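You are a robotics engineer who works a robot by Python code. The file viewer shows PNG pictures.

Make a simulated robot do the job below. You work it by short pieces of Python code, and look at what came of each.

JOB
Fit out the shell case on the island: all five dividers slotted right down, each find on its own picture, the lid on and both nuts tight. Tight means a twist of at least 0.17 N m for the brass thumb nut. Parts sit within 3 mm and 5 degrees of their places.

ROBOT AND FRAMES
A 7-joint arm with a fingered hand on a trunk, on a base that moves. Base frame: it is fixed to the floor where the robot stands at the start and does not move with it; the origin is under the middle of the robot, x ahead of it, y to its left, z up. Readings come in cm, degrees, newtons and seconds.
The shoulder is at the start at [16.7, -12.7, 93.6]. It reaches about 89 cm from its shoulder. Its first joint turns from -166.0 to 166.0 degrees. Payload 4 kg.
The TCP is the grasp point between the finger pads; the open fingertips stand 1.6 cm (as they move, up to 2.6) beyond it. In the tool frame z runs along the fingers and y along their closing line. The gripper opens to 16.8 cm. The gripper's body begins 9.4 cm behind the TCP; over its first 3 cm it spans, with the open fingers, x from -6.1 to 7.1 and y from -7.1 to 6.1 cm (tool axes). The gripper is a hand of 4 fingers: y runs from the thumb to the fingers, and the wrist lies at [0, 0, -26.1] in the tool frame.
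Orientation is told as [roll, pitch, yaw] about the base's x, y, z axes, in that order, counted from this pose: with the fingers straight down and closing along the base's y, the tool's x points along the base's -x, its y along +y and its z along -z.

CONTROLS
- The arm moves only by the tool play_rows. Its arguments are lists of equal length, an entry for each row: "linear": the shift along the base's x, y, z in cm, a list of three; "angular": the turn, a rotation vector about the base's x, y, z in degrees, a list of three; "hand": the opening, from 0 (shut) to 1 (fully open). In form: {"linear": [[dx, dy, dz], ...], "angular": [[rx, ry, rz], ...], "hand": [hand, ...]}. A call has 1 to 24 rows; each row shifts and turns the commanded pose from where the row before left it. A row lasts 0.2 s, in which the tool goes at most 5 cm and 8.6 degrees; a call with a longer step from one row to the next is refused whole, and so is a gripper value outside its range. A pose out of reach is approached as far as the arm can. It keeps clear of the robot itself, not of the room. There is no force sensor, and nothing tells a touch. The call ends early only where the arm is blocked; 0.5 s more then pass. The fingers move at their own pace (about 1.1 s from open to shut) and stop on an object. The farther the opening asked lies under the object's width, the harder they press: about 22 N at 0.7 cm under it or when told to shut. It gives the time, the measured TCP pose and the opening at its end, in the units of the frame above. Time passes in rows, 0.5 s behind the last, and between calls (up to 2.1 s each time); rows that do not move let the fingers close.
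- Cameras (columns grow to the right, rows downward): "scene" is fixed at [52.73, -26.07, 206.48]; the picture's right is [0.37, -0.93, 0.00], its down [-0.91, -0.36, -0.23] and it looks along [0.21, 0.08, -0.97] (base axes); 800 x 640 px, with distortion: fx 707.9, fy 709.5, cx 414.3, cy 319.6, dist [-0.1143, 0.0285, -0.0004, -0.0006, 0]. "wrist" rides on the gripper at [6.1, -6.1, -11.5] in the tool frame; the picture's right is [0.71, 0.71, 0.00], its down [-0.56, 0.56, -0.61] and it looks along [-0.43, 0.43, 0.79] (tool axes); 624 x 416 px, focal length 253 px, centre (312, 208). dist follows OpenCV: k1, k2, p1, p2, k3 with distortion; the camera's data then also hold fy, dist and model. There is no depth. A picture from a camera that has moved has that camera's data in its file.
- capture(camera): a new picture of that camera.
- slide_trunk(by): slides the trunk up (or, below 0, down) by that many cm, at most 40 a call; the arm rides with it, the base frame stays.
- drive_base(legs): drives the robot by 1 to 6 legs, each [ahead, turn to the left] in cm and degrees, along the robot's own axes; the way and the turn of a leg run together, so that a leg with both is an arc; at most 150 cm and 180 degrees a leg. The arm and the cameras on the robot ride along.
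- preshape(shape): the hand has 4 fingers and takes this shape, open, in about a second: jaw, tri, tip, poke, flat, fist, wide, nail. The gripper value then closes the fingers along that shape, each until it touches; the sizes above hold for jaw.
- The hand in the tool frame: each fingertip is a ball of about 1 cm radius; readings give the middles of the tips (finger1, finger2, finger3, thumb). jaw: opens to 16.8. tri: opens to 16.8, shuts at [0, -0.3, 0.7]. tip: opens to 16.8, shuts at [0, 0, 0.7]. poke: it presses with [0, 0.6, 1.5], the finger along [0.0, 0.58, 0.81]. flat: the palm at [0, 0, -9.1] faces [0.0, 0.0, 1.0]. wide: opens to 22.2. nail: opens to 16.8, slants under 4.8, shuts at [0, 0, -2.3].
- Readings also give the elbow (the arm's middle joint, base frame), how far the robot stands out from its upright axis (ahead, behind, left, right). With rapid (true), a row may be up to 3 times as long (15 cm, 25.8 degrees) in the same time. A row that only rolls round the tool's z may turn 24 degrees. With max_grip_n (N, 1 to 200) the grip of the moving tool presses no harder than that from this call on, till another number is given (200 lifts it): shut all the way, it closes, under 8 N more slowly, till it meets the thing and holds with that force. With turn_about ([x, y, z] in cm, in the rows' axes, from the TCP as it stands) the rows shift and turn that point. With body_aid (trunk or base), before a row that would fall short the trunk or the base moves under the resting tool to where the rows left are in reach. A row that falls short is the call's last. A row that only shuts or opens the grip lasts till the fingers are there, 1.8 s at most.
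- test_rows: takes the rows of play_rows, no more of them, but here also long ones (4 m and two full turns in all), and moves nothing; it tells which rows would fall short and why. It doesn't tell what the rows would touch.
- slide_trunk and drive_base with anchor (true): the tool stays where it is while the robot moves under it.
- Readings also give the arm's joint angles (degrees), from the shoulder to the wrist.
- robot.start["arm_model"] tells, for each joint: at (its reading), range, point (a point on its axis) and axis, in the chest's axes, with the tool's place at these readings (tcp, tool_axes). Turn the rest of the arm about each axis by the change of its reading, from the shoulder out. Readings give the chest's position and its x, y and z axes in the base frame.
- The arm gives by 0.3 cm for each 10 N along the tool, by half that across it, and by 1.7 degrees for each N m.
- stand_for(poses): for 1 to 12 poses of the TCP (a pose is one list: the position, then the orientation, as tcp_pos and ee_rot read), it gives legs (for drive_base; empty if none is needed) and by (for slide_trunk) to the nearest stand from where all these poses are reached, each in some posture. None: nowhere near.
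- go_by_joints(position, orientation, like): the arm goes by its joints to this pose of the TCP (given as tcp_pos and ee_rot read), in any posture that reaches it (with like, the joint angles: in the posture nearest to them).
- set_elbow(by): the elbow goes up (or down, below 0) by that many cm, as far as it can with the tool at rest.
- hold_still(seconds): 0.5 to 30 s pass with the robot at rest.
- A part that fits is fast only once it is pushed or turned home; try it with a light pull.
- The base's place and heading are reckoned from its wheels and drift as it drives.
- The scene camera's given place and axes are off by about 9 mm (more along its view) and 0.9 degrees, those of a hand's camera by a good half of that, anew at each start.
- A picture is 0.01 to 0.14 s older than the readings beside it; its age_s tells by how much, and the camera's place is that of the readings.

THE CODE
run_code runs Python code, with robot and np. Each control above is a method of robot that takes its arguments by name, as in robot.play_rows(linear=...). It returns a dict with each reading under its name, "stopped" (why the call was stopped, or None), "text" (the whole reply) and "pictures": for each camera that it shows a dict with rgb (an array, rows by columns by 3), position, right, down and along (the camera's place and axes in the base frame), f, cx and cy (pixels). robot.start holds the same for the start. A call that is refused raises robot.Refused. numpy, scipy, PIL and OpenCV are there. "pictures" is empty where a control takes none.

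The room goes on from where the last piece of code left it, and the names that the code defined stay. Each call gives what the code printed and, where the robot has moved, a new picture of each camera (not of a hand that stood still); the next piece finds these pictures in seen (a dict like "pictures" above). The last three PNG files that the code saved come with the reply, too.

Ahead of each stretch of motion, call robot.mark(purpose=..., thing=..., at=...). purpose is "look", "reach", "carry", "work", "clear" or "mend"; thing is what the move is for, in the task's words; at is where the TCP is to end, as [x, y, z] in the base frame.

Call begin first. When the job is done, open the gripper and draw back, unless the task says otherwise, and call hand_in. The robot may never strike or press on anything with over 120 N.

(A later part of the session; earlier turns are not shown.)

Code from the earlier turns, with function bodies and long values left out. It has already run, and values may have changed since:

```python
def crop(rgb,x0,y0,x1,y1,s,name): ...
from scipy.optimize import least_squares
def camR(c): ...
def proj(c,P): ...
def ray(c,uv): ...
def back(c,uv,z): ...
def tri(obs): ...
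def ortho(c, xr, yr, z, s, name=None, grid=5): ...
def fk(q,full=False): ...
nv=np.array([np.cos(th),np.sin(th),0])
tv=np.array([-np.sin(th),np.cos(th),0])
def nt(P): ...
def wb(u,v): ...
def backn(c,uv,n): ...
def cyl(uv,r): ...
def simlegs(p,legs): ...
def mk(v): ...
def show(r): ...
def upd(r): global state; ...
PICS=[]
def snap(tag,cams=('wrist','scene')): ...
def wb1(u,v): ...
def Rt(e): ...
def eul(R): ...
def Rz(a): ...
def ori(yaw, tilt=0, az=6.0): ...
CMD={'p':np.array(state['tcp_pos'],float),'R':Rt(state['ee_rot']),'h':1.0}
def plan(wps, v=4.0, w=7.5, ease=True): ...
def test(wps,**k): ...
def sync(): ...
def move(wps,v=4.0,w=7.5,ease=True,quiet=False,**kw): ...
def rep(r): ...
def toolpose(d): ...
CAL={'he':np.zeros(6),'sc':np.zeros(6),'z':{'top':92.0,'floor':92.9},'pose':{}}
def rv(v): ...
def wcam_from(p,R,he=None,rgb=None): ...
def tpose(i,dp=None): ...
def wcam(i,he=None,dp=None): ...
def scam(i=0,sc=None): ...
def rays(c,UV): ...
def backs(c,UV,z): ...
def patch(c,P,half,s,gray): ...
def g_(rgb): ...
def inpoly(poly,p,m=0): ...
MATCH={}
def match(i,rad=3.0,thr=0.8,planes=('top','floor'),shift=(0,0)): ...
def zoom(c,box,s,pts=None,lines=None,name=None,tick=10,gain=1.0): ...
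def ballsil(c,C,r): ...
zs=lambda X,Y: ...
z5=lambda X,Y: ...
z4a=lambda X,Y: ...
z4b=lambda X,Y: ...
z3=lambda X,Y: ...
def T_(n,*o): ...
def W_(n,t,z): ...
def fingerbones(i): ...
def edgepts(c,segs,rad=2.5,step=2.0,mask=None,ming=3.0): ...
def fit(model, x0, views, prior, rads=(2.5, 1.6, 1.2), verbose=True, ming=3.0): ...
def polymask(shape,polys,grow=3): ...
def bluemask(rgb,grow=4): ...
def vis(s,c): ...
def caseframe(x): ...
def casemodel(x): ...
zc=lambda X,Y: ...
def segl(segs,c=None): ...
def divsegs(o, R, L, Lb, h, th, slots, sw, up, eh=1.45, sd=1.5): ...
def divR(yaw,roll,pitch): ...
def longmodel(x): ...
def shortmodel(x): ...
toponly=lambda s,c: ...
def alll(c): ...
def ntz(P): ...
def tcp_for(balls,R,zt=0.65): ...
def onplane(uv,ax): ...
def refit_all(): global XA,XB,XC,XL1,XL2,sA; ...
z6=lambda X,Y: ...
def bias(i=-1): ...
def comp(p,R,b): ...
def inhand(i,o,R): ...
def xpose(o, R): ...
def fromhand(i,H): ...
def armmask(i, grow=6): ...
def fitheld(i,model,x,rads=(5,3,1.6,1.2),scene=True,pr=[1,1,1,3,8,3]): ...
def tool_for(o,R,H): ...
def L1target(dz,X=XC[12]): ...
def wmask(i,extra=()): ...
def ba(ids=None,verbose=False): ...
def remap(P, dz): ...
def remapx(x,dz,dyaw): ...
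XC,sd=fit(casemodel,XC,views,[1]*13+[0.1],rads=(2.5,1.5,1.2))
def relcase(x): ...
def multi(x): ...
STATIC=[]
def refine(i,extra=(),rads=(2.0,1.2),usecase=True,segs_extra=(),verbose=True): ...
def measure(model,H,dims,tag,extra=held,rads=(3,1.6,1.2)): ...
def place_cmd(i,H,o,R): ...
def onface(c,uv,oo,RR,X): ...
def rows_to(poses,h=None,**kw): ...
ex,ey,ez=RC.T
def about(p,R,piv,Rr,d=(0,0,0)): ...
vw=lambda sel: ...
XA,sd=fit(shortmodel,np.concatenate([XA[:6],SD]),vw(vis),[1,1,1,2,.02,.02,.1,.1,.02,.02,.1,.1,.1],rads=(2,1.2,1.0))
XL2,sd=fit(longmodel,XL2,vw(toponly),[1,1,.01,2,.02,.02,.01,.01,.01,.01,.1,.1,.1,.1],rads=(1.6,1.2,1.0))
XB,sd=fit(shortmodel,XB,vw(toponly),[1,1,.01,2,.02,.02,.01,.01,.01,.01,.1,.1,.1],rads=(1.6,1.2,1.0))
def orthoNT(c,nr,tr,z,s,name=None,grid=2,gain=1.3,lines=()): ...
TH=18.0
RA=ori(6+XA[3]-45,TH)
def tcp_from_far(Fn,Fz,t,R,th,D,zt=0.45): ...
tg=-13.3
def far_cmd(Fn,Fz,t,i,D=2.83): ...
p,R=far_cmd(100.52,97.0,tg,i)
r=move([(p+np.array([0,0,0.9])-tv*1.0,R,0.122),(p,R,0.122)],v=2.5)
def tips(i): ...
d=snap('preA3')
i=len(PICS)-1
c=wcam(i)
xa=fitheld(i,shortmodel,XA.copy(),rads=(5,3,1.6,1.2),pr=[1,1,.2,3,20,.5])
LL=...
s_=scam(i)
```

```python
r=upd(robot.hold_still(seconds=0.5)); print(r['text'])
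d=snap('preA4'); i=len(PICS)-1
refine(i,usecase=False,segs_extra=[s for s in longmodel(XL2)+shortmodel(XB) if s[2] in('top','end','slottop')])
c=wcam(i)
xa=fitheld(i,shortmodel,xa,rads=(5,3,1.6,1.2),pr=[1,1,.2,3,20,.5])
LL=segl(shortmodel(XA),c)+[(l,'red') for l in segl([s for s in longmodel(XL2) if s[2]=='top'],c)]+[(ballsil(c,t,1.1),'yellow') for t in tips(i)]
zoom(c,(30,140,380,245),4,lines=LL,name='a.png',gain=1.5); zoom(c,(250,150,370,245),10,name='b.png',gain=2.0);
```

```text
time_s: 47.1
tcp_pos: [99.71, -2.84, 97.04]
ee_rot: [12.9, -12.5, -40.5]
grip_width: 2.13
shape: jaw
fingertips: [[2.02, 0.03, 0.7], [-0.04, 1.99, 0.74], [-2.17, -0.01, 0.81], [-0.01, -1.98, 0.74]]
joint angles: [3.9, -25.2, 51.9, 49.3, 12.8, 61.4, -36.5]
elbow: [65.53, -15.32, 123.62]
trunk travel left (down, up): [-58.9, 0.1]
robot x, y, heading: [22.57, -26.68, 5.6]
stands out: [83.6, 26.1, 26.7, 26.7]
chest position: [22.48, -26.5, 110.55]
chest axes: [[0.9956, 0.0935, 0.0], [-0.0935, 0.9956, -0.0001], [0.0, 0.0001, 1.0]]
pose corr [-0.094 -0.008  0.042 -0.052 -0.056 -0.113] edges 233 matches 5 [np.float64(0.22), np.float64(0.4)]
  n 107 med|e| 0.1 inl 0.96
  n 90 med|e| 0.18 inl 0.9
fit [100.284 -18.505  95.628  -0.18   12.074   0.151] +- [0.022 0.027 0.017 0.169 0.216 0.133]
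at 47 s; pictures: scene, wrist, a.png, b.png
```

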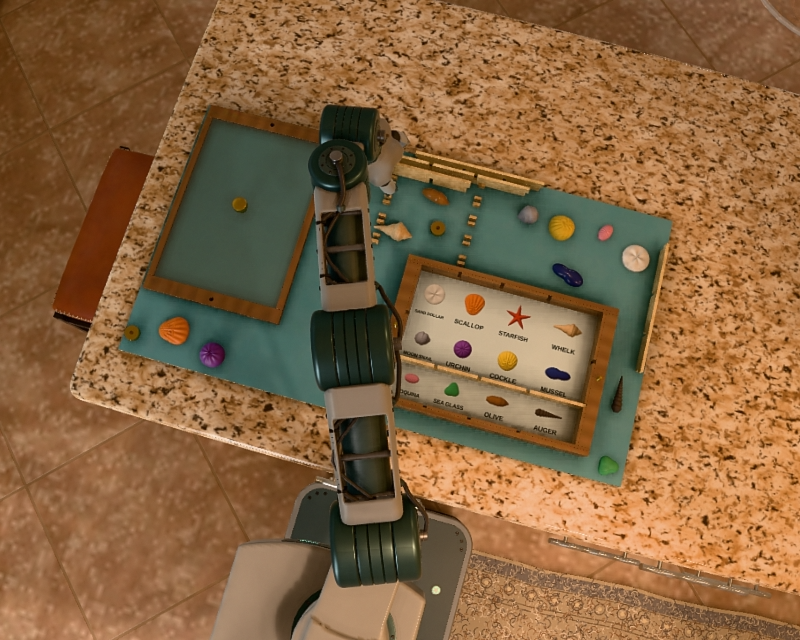

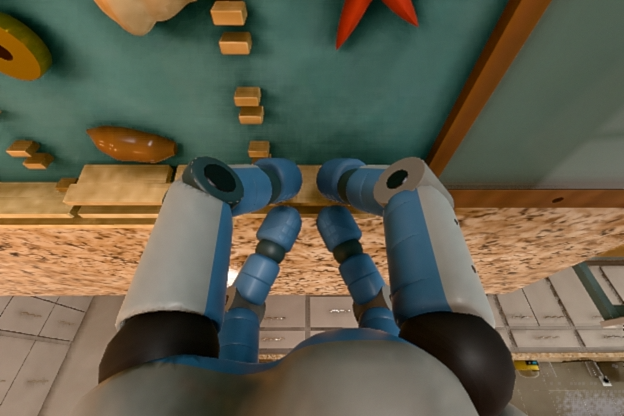

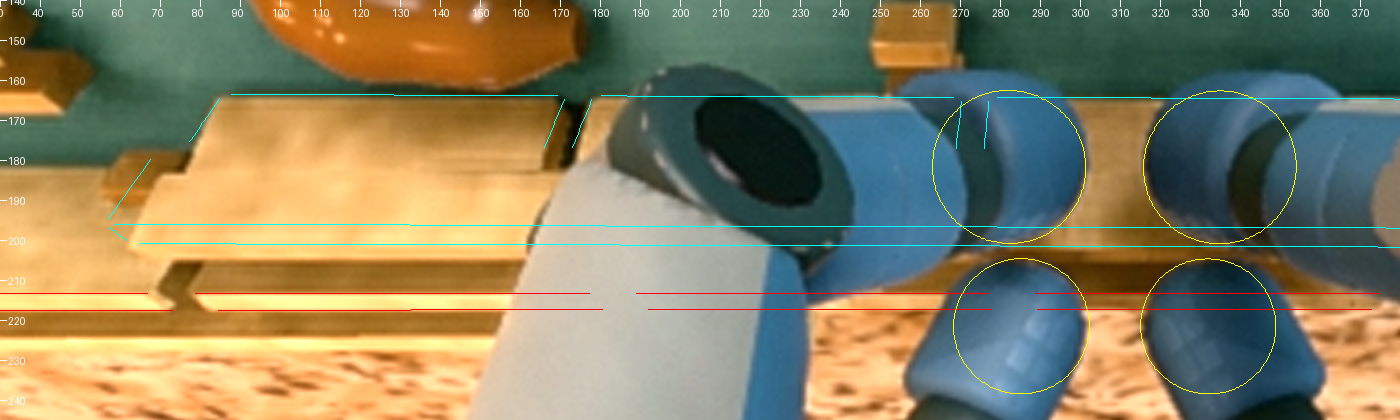

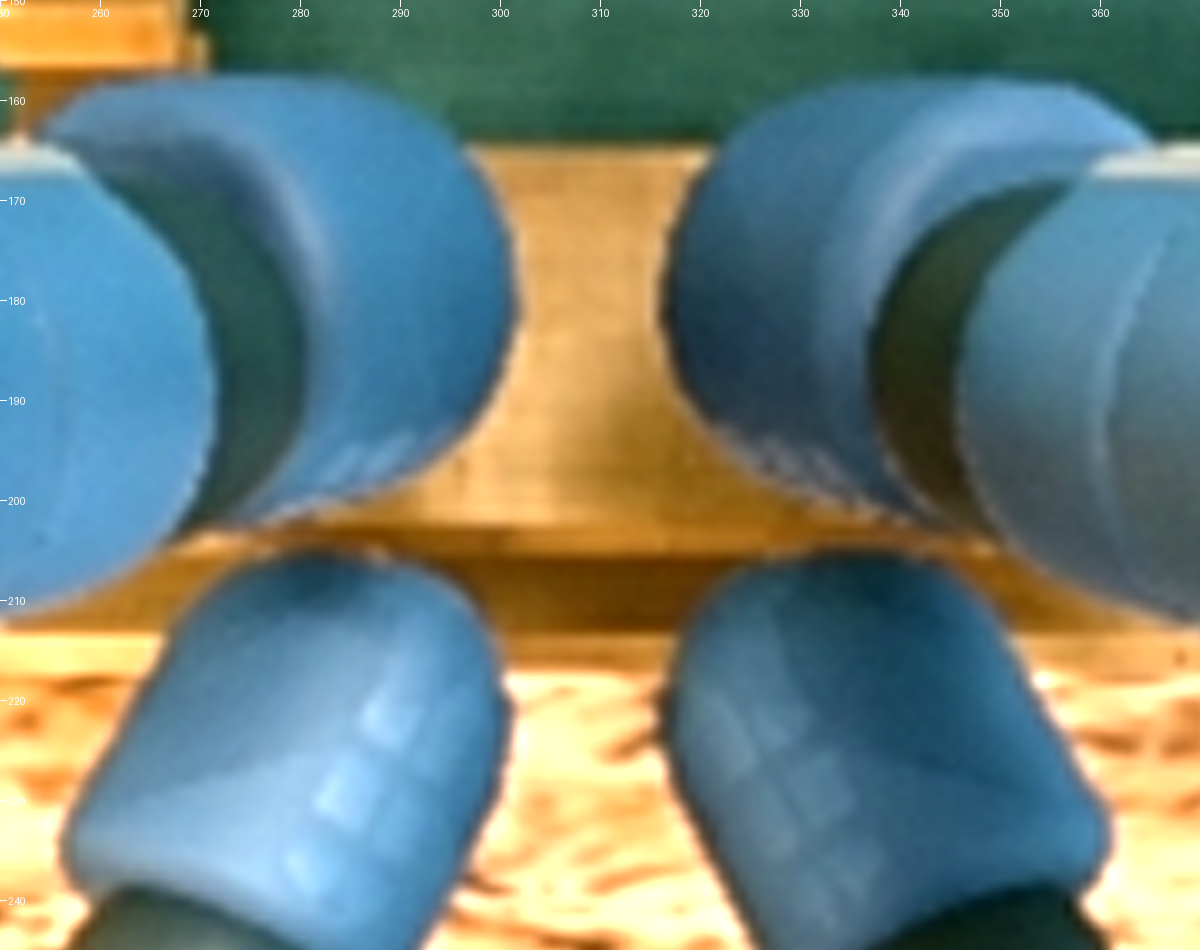

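```python
robot.mark(purpose='mend',thing='leaning short divider',at=(CMD['p']-nv*0.6).round(1).tolist())
p,R=CMD['p'].copy(),CMD['R'].copy()
rows_to([(p-nv*a-ez*b_,R) for a,b_ in [(0.2,0.02),(0.42,0.04),(0.62,0.04)]])
def lookA(tag,xa,guess=None):
    d=snap(tag); i=len(PICS)-1
    refine(i,usecase=False,segs_extra=[s for s in longmodel(XL2)+shortmodel(XB) if s[2] in('top','end','slottop')],verbose=False)
    c=wcam(i); best=None
    for roll in guess:
        x=XA.copy(); ph=np.radians(roll); sg=np.sign(roll); x[4]=roll; x[0]=XA[0]+sg*0.25*(1-np.cos(ph))+2.85*np.sin(ph); x[2]=XA[2]-2.85+2.85*np.cos(ph)+0.25*abs(np.sin(ph))
        y,sd=fit(shortmodel,x,[(c,wmask(i),vis,1),(scam(i),armmask(i),vis,0.7)],[1,1,.3,3,20,1]+[.0005]*7,rads=(3,1.6,1.2),verbose=False)
        sc_=sum((abs(e)<0.4).sum() for k,e in fit.last[0])
        if best is None or sc_>best[0]: best=(sc_,y)
    y=best[1]; print('A',y[:6].round(2),best[0],'tips',[ntz(t) for t in tips(i)],d['state']['fingertips'])
    LL=segl(shortmodel(y),c)+[(l,'red') for l in segl([s for s in longmodel(XL2) if s[2]=='top'],c)]+[(ballsil(c,t,1.1),'yellow') for t in tips(i)]
    zoom(c,(30,130,400,250),3.8,lines=LL,name='a.png',gain=1.5); return i,y
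i,xa=lookA('preA5',xa,[-6,0,6,12,30])
```

```text
t 48.0 tcp [99.18, -2.9, 97.05] [12.9, -12.5, -40.5] err [-0.04  0.13 -0.09] [-0.2  0.2  0.1] grip 2.08 q [5.1, -27.0, 50.4, 52.2, 12.7, 60.1, -35.7] chest z 110.54
A [ 99.63 -18.44  95.62  -0.49  -2.22  -0.13] 188 tips [array([ 97.07, -11.83,  95.86]), array([ 99.92, -11.84,  96.78]), array([ 99.91, -14.84,  96.78]), array([ 97.06, -14.83,  95.85])] [[2.02, 0.03, 0.7], [-0.04, 1.99, 0.74], [-2.01, 0.0, 0.68], [-0.01, -1.98, 0.74]]
at 48 s; pictures: scene, wrist, a.png
```

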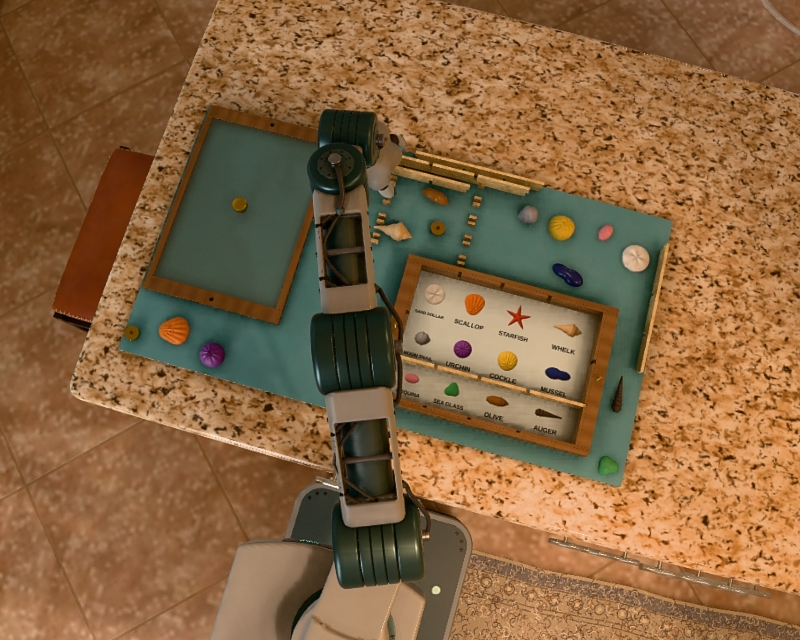

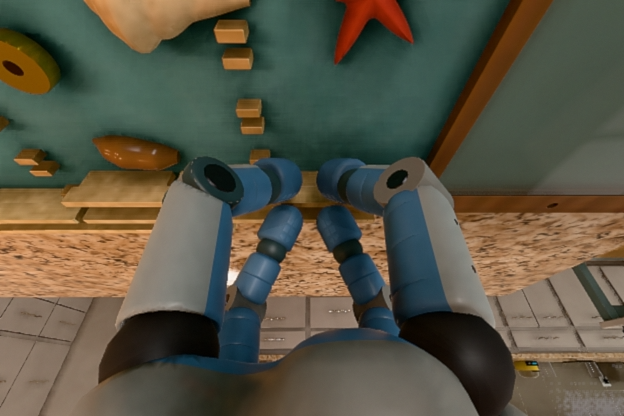

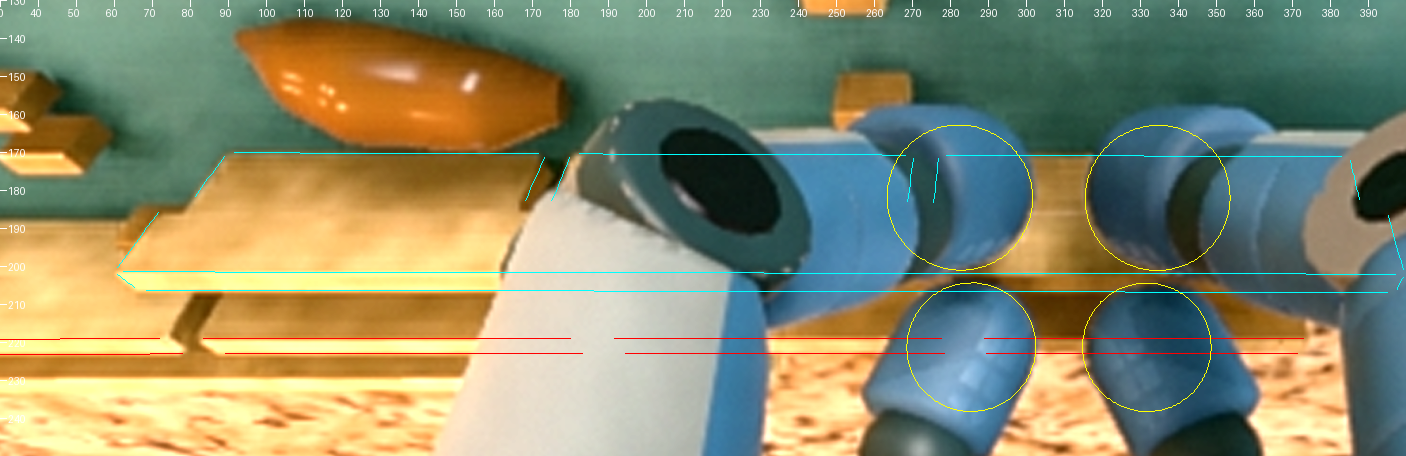

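```python
robot.mark(purpose='reach',thing='short divider that blocks the second long one',at=(CMD['p']-ez*1.4).round(1).tolist())
F0=np.mean(tips(i)[1:3],0); p,R=CMD['p'].copy(),CMD['R'].copy()
def viaF(n,z): return (p+nv*(n-F0@nv)+ez*(z-F0[2]),R)
rows_to([viaF(*a) for a in [(99.92,97.25),(100.35,97.3),(100.72,97.2),(100.72,96.85),(100.72,96.6),(100.72,96.6),(100.5,96.6),(100.27,96.6),(100.05,96.62),(100.05,96.72)]])
i,xa=lookA('preA6',xa,[-30,-24,-18,-12,-6,0,8])
```

```text
t 50.4 tcp [99.41, -3.04, 97.05] [12.9, -12.5, -40.5] err [ 0.06 -0.02 -0.03] [-0.2  0.2  0.1] grip 2.08 q [6.6, -29.0, 51.4, 50.5, 13.2, 60.7, -35.8] chest z 110.79
A [ 99.71 -18.5   95.63  -0.16  -0.27   0.13] 183 tips [array([ 97.18, -11.95,  95.94]), array([100.03, -11.95,  96.86]), array([100.03, -14.95,  96.86]), array([ 97.17, -14.95,  95.93])] [[2.02, 0.03, 0.7], [-0.04, 1.99, 0.74], [-2.01, 0.0, 0.68], [-0.01, -1.98, 0.74]]
at 50 s; pictures: scene, wrist, a.png
```

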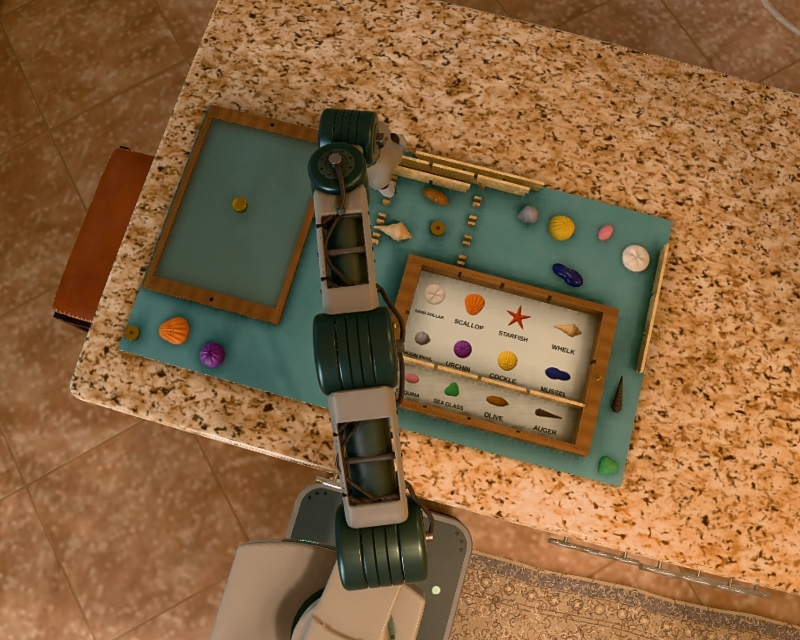

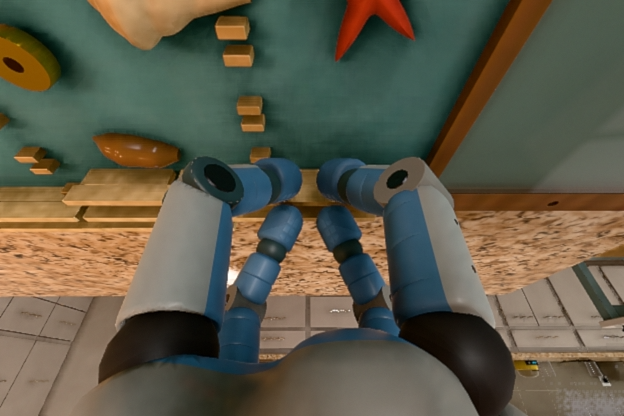

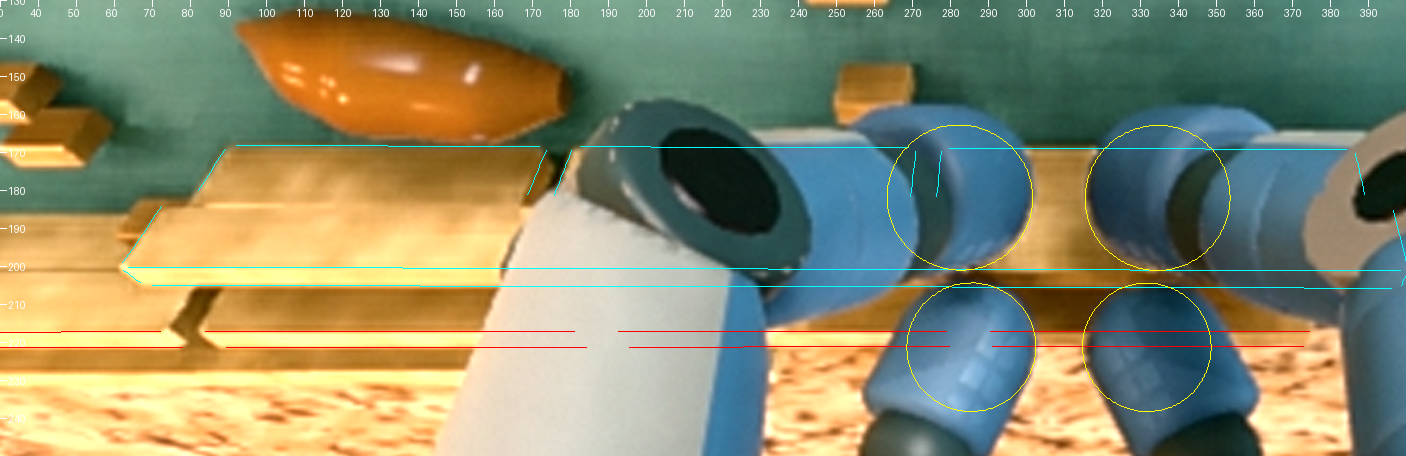

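```python
F0=np.mean(tips(i)[1:3],0); p,R=CMD['p'].copy(),CMD['R'].copy()
rows_to([viaF(*a) for a in [(100.1,97.1),(100.5,97.1),(100.74,96.95),(100.74,96.65),(100.72,96.42)]])
i,xa=lookA('preA7',xa,[-12,-6,0,8])
```

```text
t 51.6 tcp [99.99, -2.86, 96.97] [13.3, -12.6, -40.4] err [-0.05  0.08  0.33] [ 0.  -0.2  0.3] grip 2.1 q [5.0, -26.6, 53.3, 47.5, 13.3, 61.5, -36.6] chest z 110.8
A [ 99.69 -18.16  95.73  -0.18  -0.13   0.03] 204 tips [array([ 98.09, -11.81,  95.75]), array([100.95, -11.81,  96.68]), array([100.95, -14.82,  96.67]), array([ 98.09, -14.82,  95.74])] [[2.02, 0.03, 0.7], [-0.04, 1.99, 0.74], [-2.01, 0.0, 0.68], [-0.01, -1.98, 0.74]]
at 52 s; pictures: scene, wrist, a.png
```

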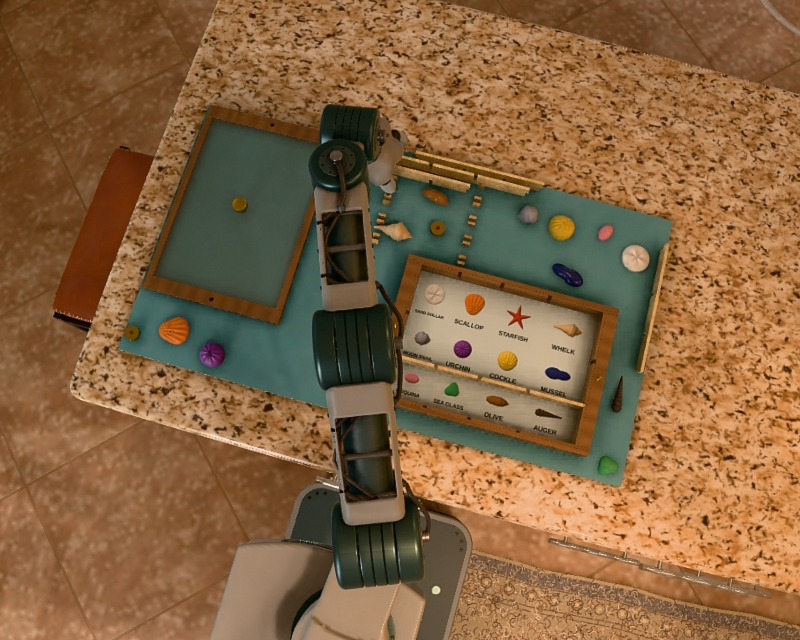

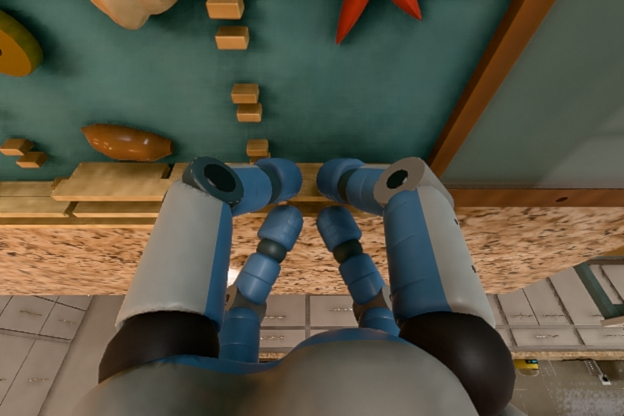

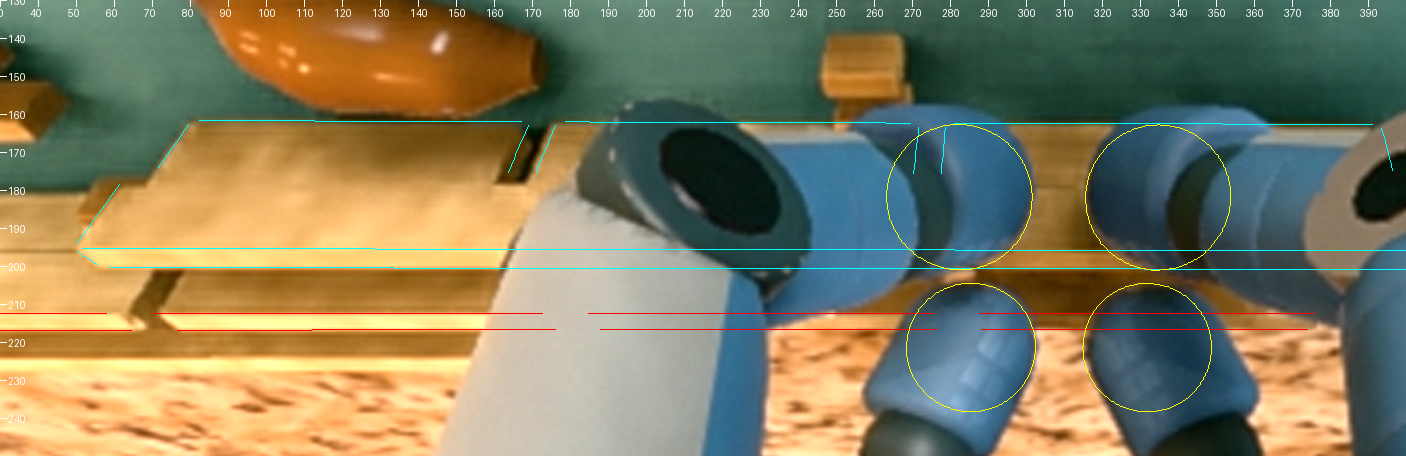

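```python
XA2=XA.copy(); XA2[1]=-18.47
for k in (i-1,i):
    CAL['pose'][k]=np.zeros(6)
    refine(k,usecase=False,segs_extra=shortmodel(XA2)+[s for s in shortmodel(XB) if s[2] in('top','end')],rads=(4,2,1.2))
    print([ntz(t) for t in tips(k)])
    y,sd=fit(lambda x:[s for s in longmodel(x)],XL2,[(wcam(k),wmask(k),toponly,1),(scam(k),armmask(k),toponly,0.7)],[1,1,.02,1,.01,.02]+[.0005]*8,rads=(3,1.6,1.2),verbose=False); print('L2',y[:6].round(2),XL2[:6].round(2))
c=wcam(i)
LL=segl(shortmodel(XA2),c)+[(l,'red') for l in segl([s for s in longmodel(XL2) if s[2] in('top','slottop','end')],c)]+[(ballsil(c,t,1.1),'yellow') for t in tips(i)]
zoom(c,(30,130,400,250),3.8,lines=LL,name='a.png',gain=1.5);zoom(c,(250,170,370,260),11,name='b.png',gain=2.2);
```

```text
pose corr [-0.106 -0.055  0.06   0.071  0.146  0.01 ] edges 167 matches 5 [np.float64(0.47), np.float64(0.58)]
[array([ 97.2 , -11.98,  95.98]), array([100.05, -11.98,  96.9 ]), array([100.05, -14.98,  96.89]), array([ 97.19, -14.98,  95.97])]
L2 [101.74 -23.92  95.67  -0.23  -0.01  -0.02] [101.71 -23.91  95.66  -0.14  -0.01  -0.03]
pose corr [-0.007 -0.154  0.034  0.089  0.024 -0.031] edges 184 matches 5 [np.float64(0.51), np.float64(0.62)]
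[array([ 97.97, -11.96,  95.8 ]), array([100.83, -11.96,  96.74]), array([100.83, -14.97,  96.73]), array([ 97.97, -14.97,  95.79])]
L2 [101.71 -23.95  95.63  -0.21  -0.01  -0.02] [101.71 -23.91  95.66  -0.14  -0.01  -0.03]
at 52 s; pictures: a.png, b.png
```

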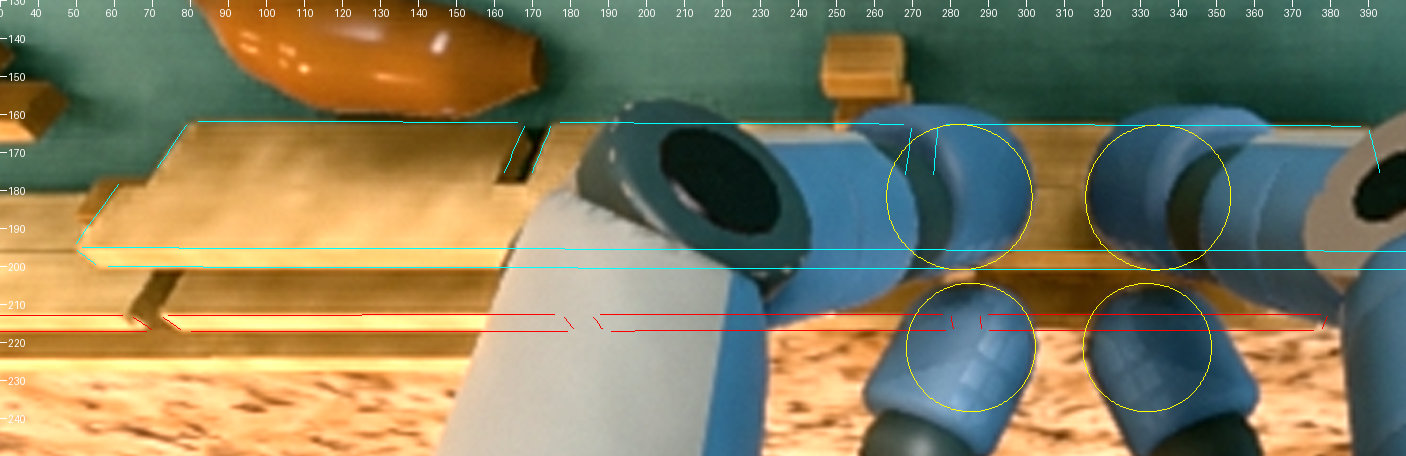

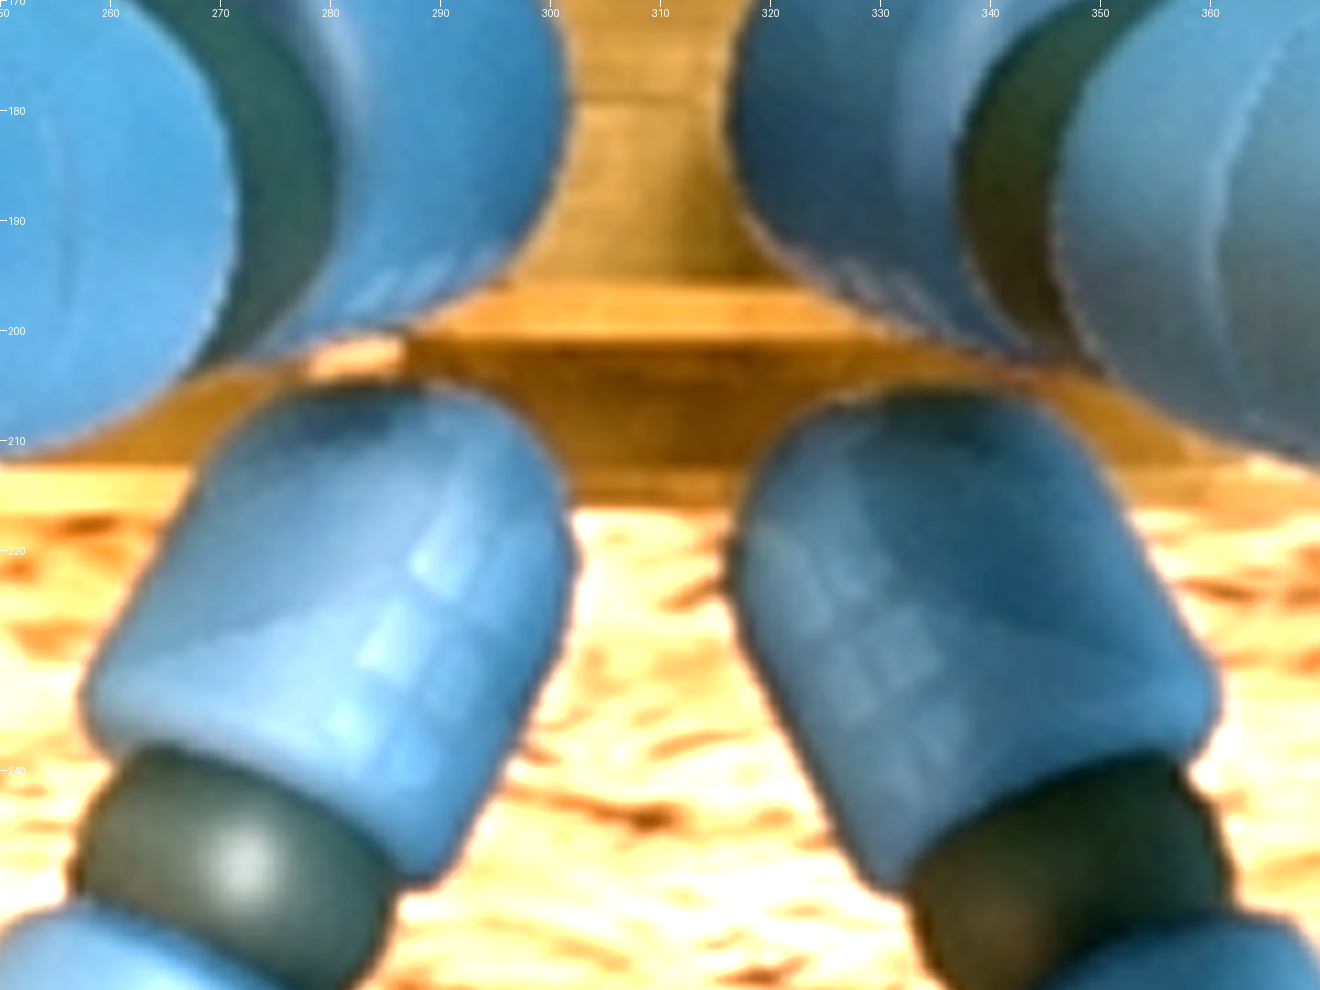

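```python
def lookA(tag,xa,guess):
    d=snap(tag); i=len(PICS)-1
    refine(i,usecase=False,segs_extra=[s for s in longmodel(XL2)+shortmodel(XB) if s[2] in('top','end','slottop')],verbose=False,rads=(2.5,1.2))
    c=wcam(i); best=None
    for roll in guess:
        x=XA2.copy(); ph=np.radians(roll); sg=np.sign(roll); x[4]=roll; x[0]=XA[0]+sg*0.25*(1-np.cos(ph))+2.85*np.sin(ph); x[2]=XA[2]-2.85+2.85*np.cos(ph)+0.25*abs(np.sin(ph))
        y,sd=fit(shortmodel,x,[(c,wmask(i),vis,1),(scam(i),armmask(i),vis,0.7)],[1,1,.3,3,20,1]+[.0005]*7,rads=(3,1.6,1.2),verbose=False)
        sc_=sum((abs(e)<0.4).sum() for k,e in fit.last[0])
        if best is None or sc_>best[0]: best=(sc_,y)
    y=best[1]; print('A',y[:6].round(2),best[0],'tips',[ntz(t) for t in tips(i)],d['state']['fingertips'])
    LL=segl(shortmodel(y),c)+[(l,'red') for l in segl([s for s in longmodel(XL2) if s[2]=='top'],c)]+[(ballsil(c,t,1.1),'yellow') for t in tips(i)]
    zoom(c,(10,130,400,250),3.6,lines=LL,name='a.png',gain=1.5); return i,y
p,R=CMD['p'].copy(),CMD['R'].copy()
rows_to([(p+nv*a+ez*b_,R) for a,b_ in [(-0.2,0.03),(-0.4,0.05),(-0.6,0.08),(-0.82,0.11)]])
i,xa=lookA('preA8',xa,[-32,-26,-20,-14,-8,0])
```

```text
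t 52.9 tcp [99.06, -2.91, 96.73] [13.0, -12.5, -40.4] err [-0.17  0.12 -0.02] [-0.1  0.1  0.2] grip 2.1 q [6.8, -29.1, 51.3, 51.3, 13.0, 60.0, -35.4] chest z 110.78
A [ 98.36 -18.4   95.41  -0.36 -27.96  -0.04] 125 tips [array([ 97.07, -11.9 ,  95.64]), array([ 99.94, -11.9 ,  96.57]), array([ 99.94, -14.91,  96.56]), array([ 97.07, -14.91,  95.64])] [[2.02, 0.03, 0.7], [-0.04, 1.99, 0.74], [-2.01, 0.0, 0.68], [-0.01, -1.98, 0.74]]
at 53 s; pictures: scene, wrist, a.png
```

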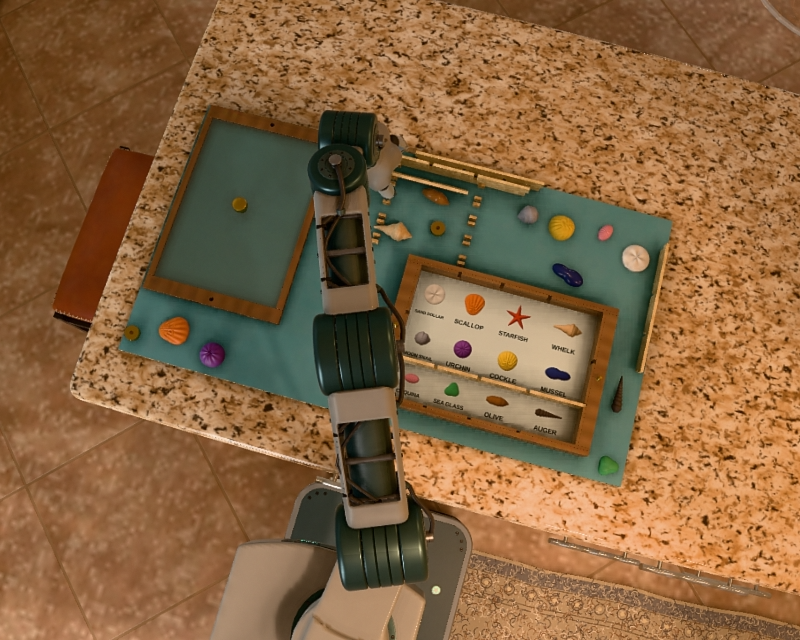

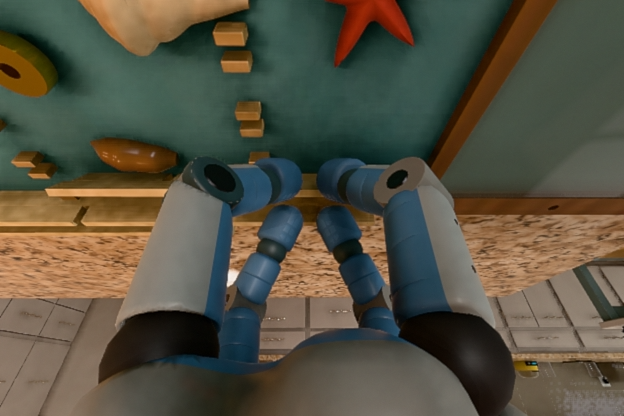

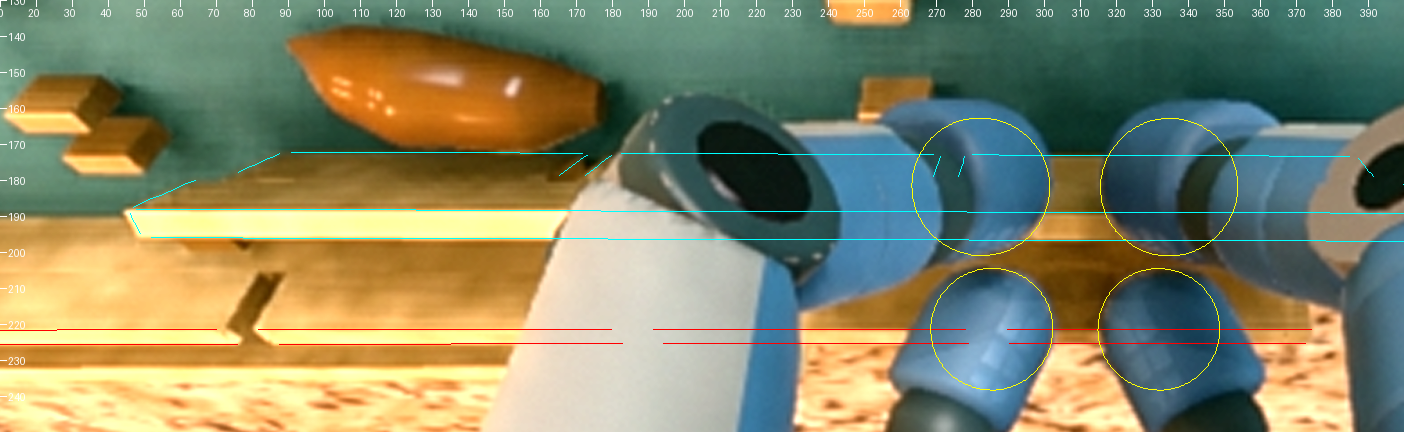

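```python
F0=np.mean(tips(i)[1:3],0); p,R=CMD['p'].copy(),CMD['R'].copy()
rows_to([viaF(*a) for a in [(100.02,96.3),(100.05,95.85),(100.05,95.4),(100.05,95.08)]])
r=move([(None,None,0.0)],max_grip_n=20)
i,xa=lookA('gripA',xa,[-30,-25,-20,-15,-10])
```

```text
t 53.9 tcp [99.29, -2.9, 95.4] [12.8, -12.4, -40.5] err [-0.05  0.12  0.13] [-0.2  0.3  0.1] grip 2.1 q [6.9, -29.2, 52.6, 51.7, 12.3, 58.4, -34.7] chest z 110.79
t 54.8 tcp [99.34, -2.88, 95.41] [13.0, -12.5, -40.4] err [0.   0.14 0.14] [-0.1  0.1  0.2] grip 1.27 q [6.9, -29.2, 52.6, 51.7, 12.3, 58.3, -34.7] chest z 110.78
A [ 98.5  -18.37  95.64   1.71 -20.9   -0.24] 153 tips [array([ 97.58, -12.07,  94.31]), array([ 99.88, -12.07,  95.06]), array([ 99.88, -14.49,  95.06]), array([ 97.57, -14.49,  94.31])] [[1.13, 0.03, 0.57], [0.0, 1.23, 0.49], [-1.15, 0.05, 0.51], [0.0, -1.2, 0.54]]
at 55 s; pictures: scene, wrist, a.png
```

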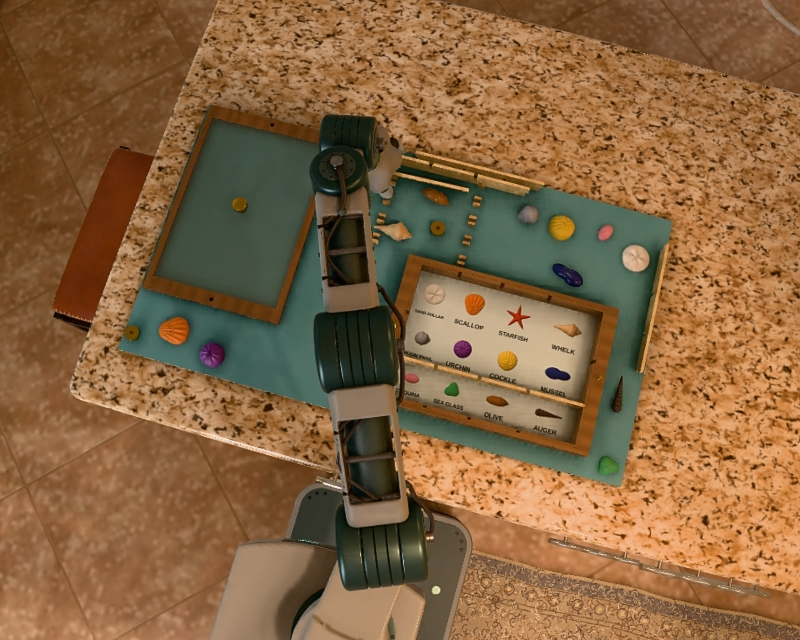

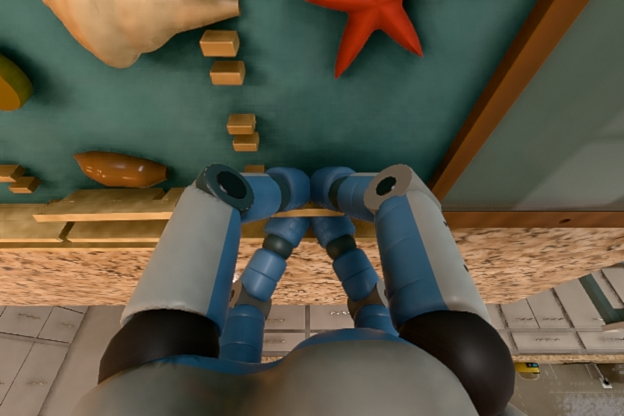

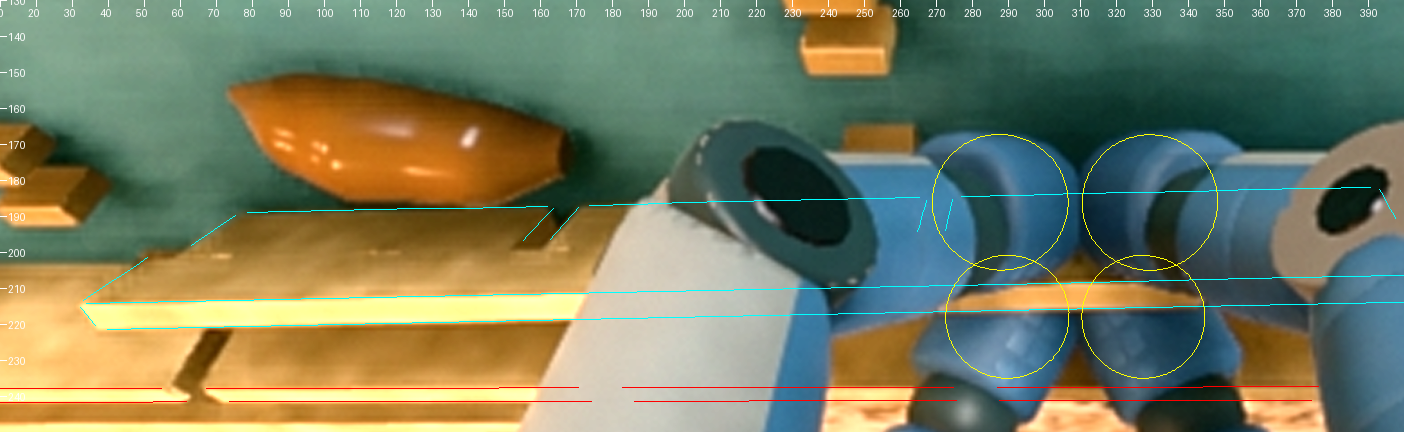

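```python
SD=np.array([11.15,10.68,2.85,0.52,-4.49,2.59,0.53])
HA=inhand(i,W_(*xa[:3]),divR(*xa[3:6])); ZM=92.79
def parkA(dz): return W_(71.5,-14.2,ZM+2.85+dz),divR(-90+XC[2],0,0)
pE,RE=tool_for(*parkA(0.8),HA); print(ntz(pE),eul(RE).round(1))
robot.mark(purpose='carry',thing='short divider that blocks the second long one',at=(pE-ez*0.8).round(1).tolist())
p0,R0_=CMD['p'].copy(),CMD['R'].copy()
wps=[(p0+ez*1.2,None,None,1.2),(p0+ez*4.0-nv*0.6,None,None,2.5),(W_(93,-13.5,102),Rz(-20)@ori(-39,12),None),(pE+ez*5.5+nv*1.0,Rz(6)@RE,None),(pE,RE,None,2.5)]
test(wps,w=8.3)
r=move(wps,w=8.3)
def refine(i,extra=(),rads=(2.0,1.2),usecase=True,segs_extra=(),verbose=True):
    match(i,0.5,0.8); m=wmask(i,extra); dp=CAL['pose'].get(i,np.zeros(6)); S_=scam(0)
    segs=(casemodel(XC) if usecase else [])+STATIC+list(segs_extra)
    M=[(backs(S_,mm[1],CAL['z'][mm[0]])[0],mm[2]) for mm in MATCH[i]]
    for rad in rads:
        c=wcam(i,dp=dp); e=edgepts(c,[s if vis(s,c) else None for s in segs],rad,mask=m)
        P=np.array([segs[o[0]][0]+(segs[o[0]][1]-segs[o[0]][0])*o[1] for o in e]); uv=np.array([o[2] for o in e]); nn=np.array([o[3] for o in e])
        def res(x,parts=False):
            c=wcam(i,dp=x); out=[]
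            if len(e): r=((proj(c,P)-uv)*nn).sum(1)/0.3; out.append(r/(1+r*r/2)**0.4)
            if M: r=((proj(c,[a for a,b in M])-np.array([b for a,b in M]))/0.45).ravel(); out.append(r/(1+r*r/2)**0.4)
            return out if parts else np.concatenate(out+[x/np.array([.06,.06,.06,.08,.08,.08])])
        dp=least_squares(res,dp,x_scale=0.05).x
    CAL['pose'][i]=dp
    if verbose: print('pose corr',dp.round(3),'edges',len(e),'matches',len(M),[np.median(abs(o)).round(2) for o in res(dp,True)])
i,xa,HA=measure(shortmodel,HA,SD,'parkA',rads=(7,4,2,1.2))
c=wcam(i); zoom(c,(0,100,624,300),2.3,lines=segl(shortmodel(xa),c)+[(l,'red') for l in segl(casemodel(XC),c)],name='a.png',tick=50,gain=1.3);
```

```text
[ 76.58 -14.28  96.15] [  -2.3    1.9 -131. ]
17 every row is in reach
fingertips at the last pose, as now bent (base frame): [[78.5, -5.2, 95.7], [78.6, -6.9, 95.6], [76.9, -7.0, 95.6], [76.8, -5.3, 95.8]]
t 58.7 tcp [77.73, -6.1, 96.09] [-2.3, 1.8, -131.2] err [ 0.07  0.09 -0.06] [-0.   0.1 -0.2] grip 1.23 q [37.1, -68.3, 32.4, 82.0, -6.2, 64.2, 83.3] chest z 110.44
pose corr [-0.041  0.14  -0.018 -0.013  0.101 -0.06 ] edges 29 matches 9 [np.float64(0.47), np.float64(0.31)]
  n 123 med|e| 0.12 inl 0.93
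  n 29 med|e| 0.09 inl 0.79
fit [ 71.635 -14.173  96.248 -90.03    4.023   1.697] +- [0.017 0.023 0.036 0.096 0.128 0.184]
in case frame [-1.525 26.127 96.248] top over rim -0.427 ZXY [-89.87   1.7    4.02]
  end [ 9.663 26.254 95.133] body corner [ 9.234 26.351 93.723]
  end [-12.628  26.203  94.472] body corner [-12.117  26.302  93.09 ]
at 59 s; pictures: scene, wrist, a.png
```

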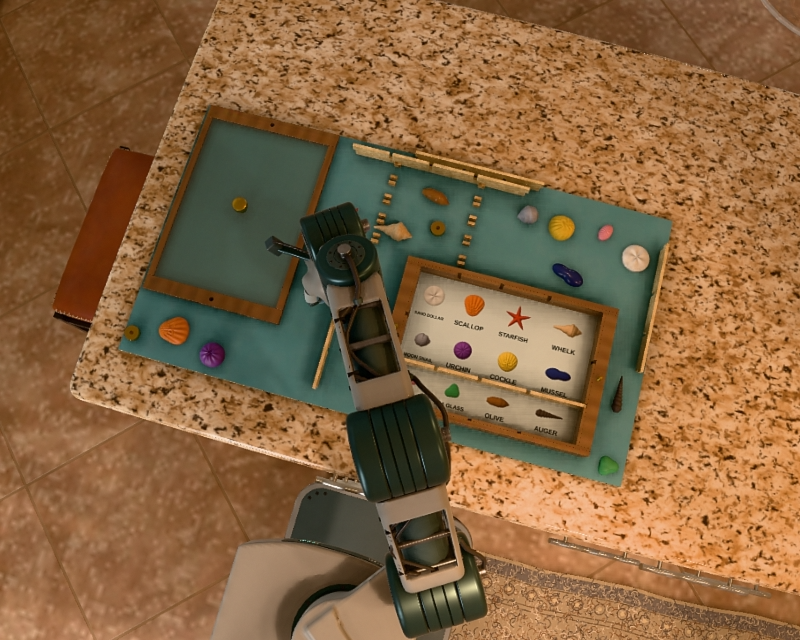

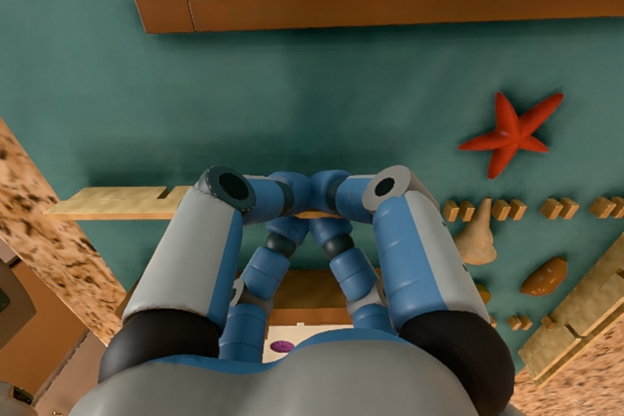

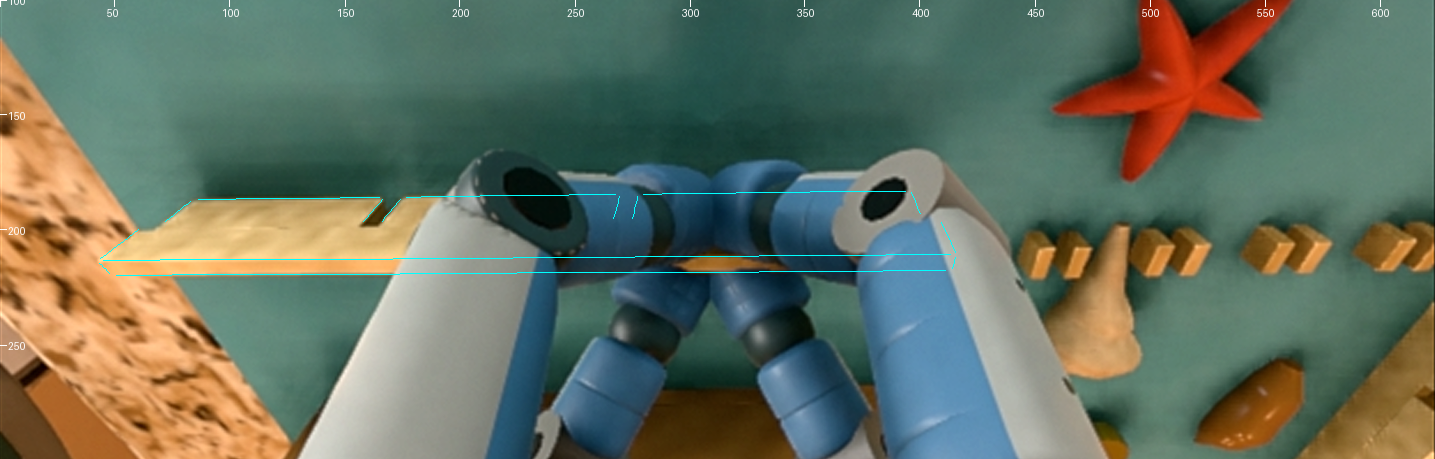

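```python
p1,R1=place_cmd(i,HA,*parkA(0.45)); p2,R2=place_cmd(i,HA,*parkA(-0.15))
move([(p1,R1,None),(p2,R2,None,0.3)],w=2.5,ease=False)
i,xa,HA=measure(shortmodel,HA,SD,'parkA2',rads=(7,4,2,1.2))
c=wcam(i); zoom(c,(20,160,220,240),7,lines=segl(shortmodel(xa),c),name='a.png',gain=1.1);
s_=scam(i); zoom(s_,(295,310,355,400),9,lines=segl(shortmodel(xa),s_),name='b.png',gain=1.3);
```

```text
t 59.8 tcp [77.56, -6.29, 95.28] [-0.7, -2.0, -131.2] err [ 0.04 -0.02  0.04] [ 0.2  0.1 -0. ] grip 1.23 q [34.5, -67.5, 34.3, 80.5, -0.8, 67.2, 80.4] chest z 110.44
pose corr [-0.044  0.122 -0.044  0.012  0.046 -0.068] edges 24 matches 8 [np.float64(0.6), np.float64(0.22)]
  n 127 med|e| 0.11 inl 0.88
  n 16 med|e| 0.12 inl 0.88
fit [ 71.502 -14.297  95.59  -89.935  -0.035  -0.252] +- [0.021 0.034 0.043 0.127 0.138 0.182]
in case frame [-1.658 26.002 95.59 ] top over rim -1.085 ZXY [-89.77  -0.25  -0.04]
  end [ 9.485 26.045 94.091] body corner [ 9.009 26.043 92.693]
  end [-12.814  25.957  94.189] body corner [-12.351  25.958  92.787]
at 60 s; pictures: scene, wrist, a.png, b.png
```

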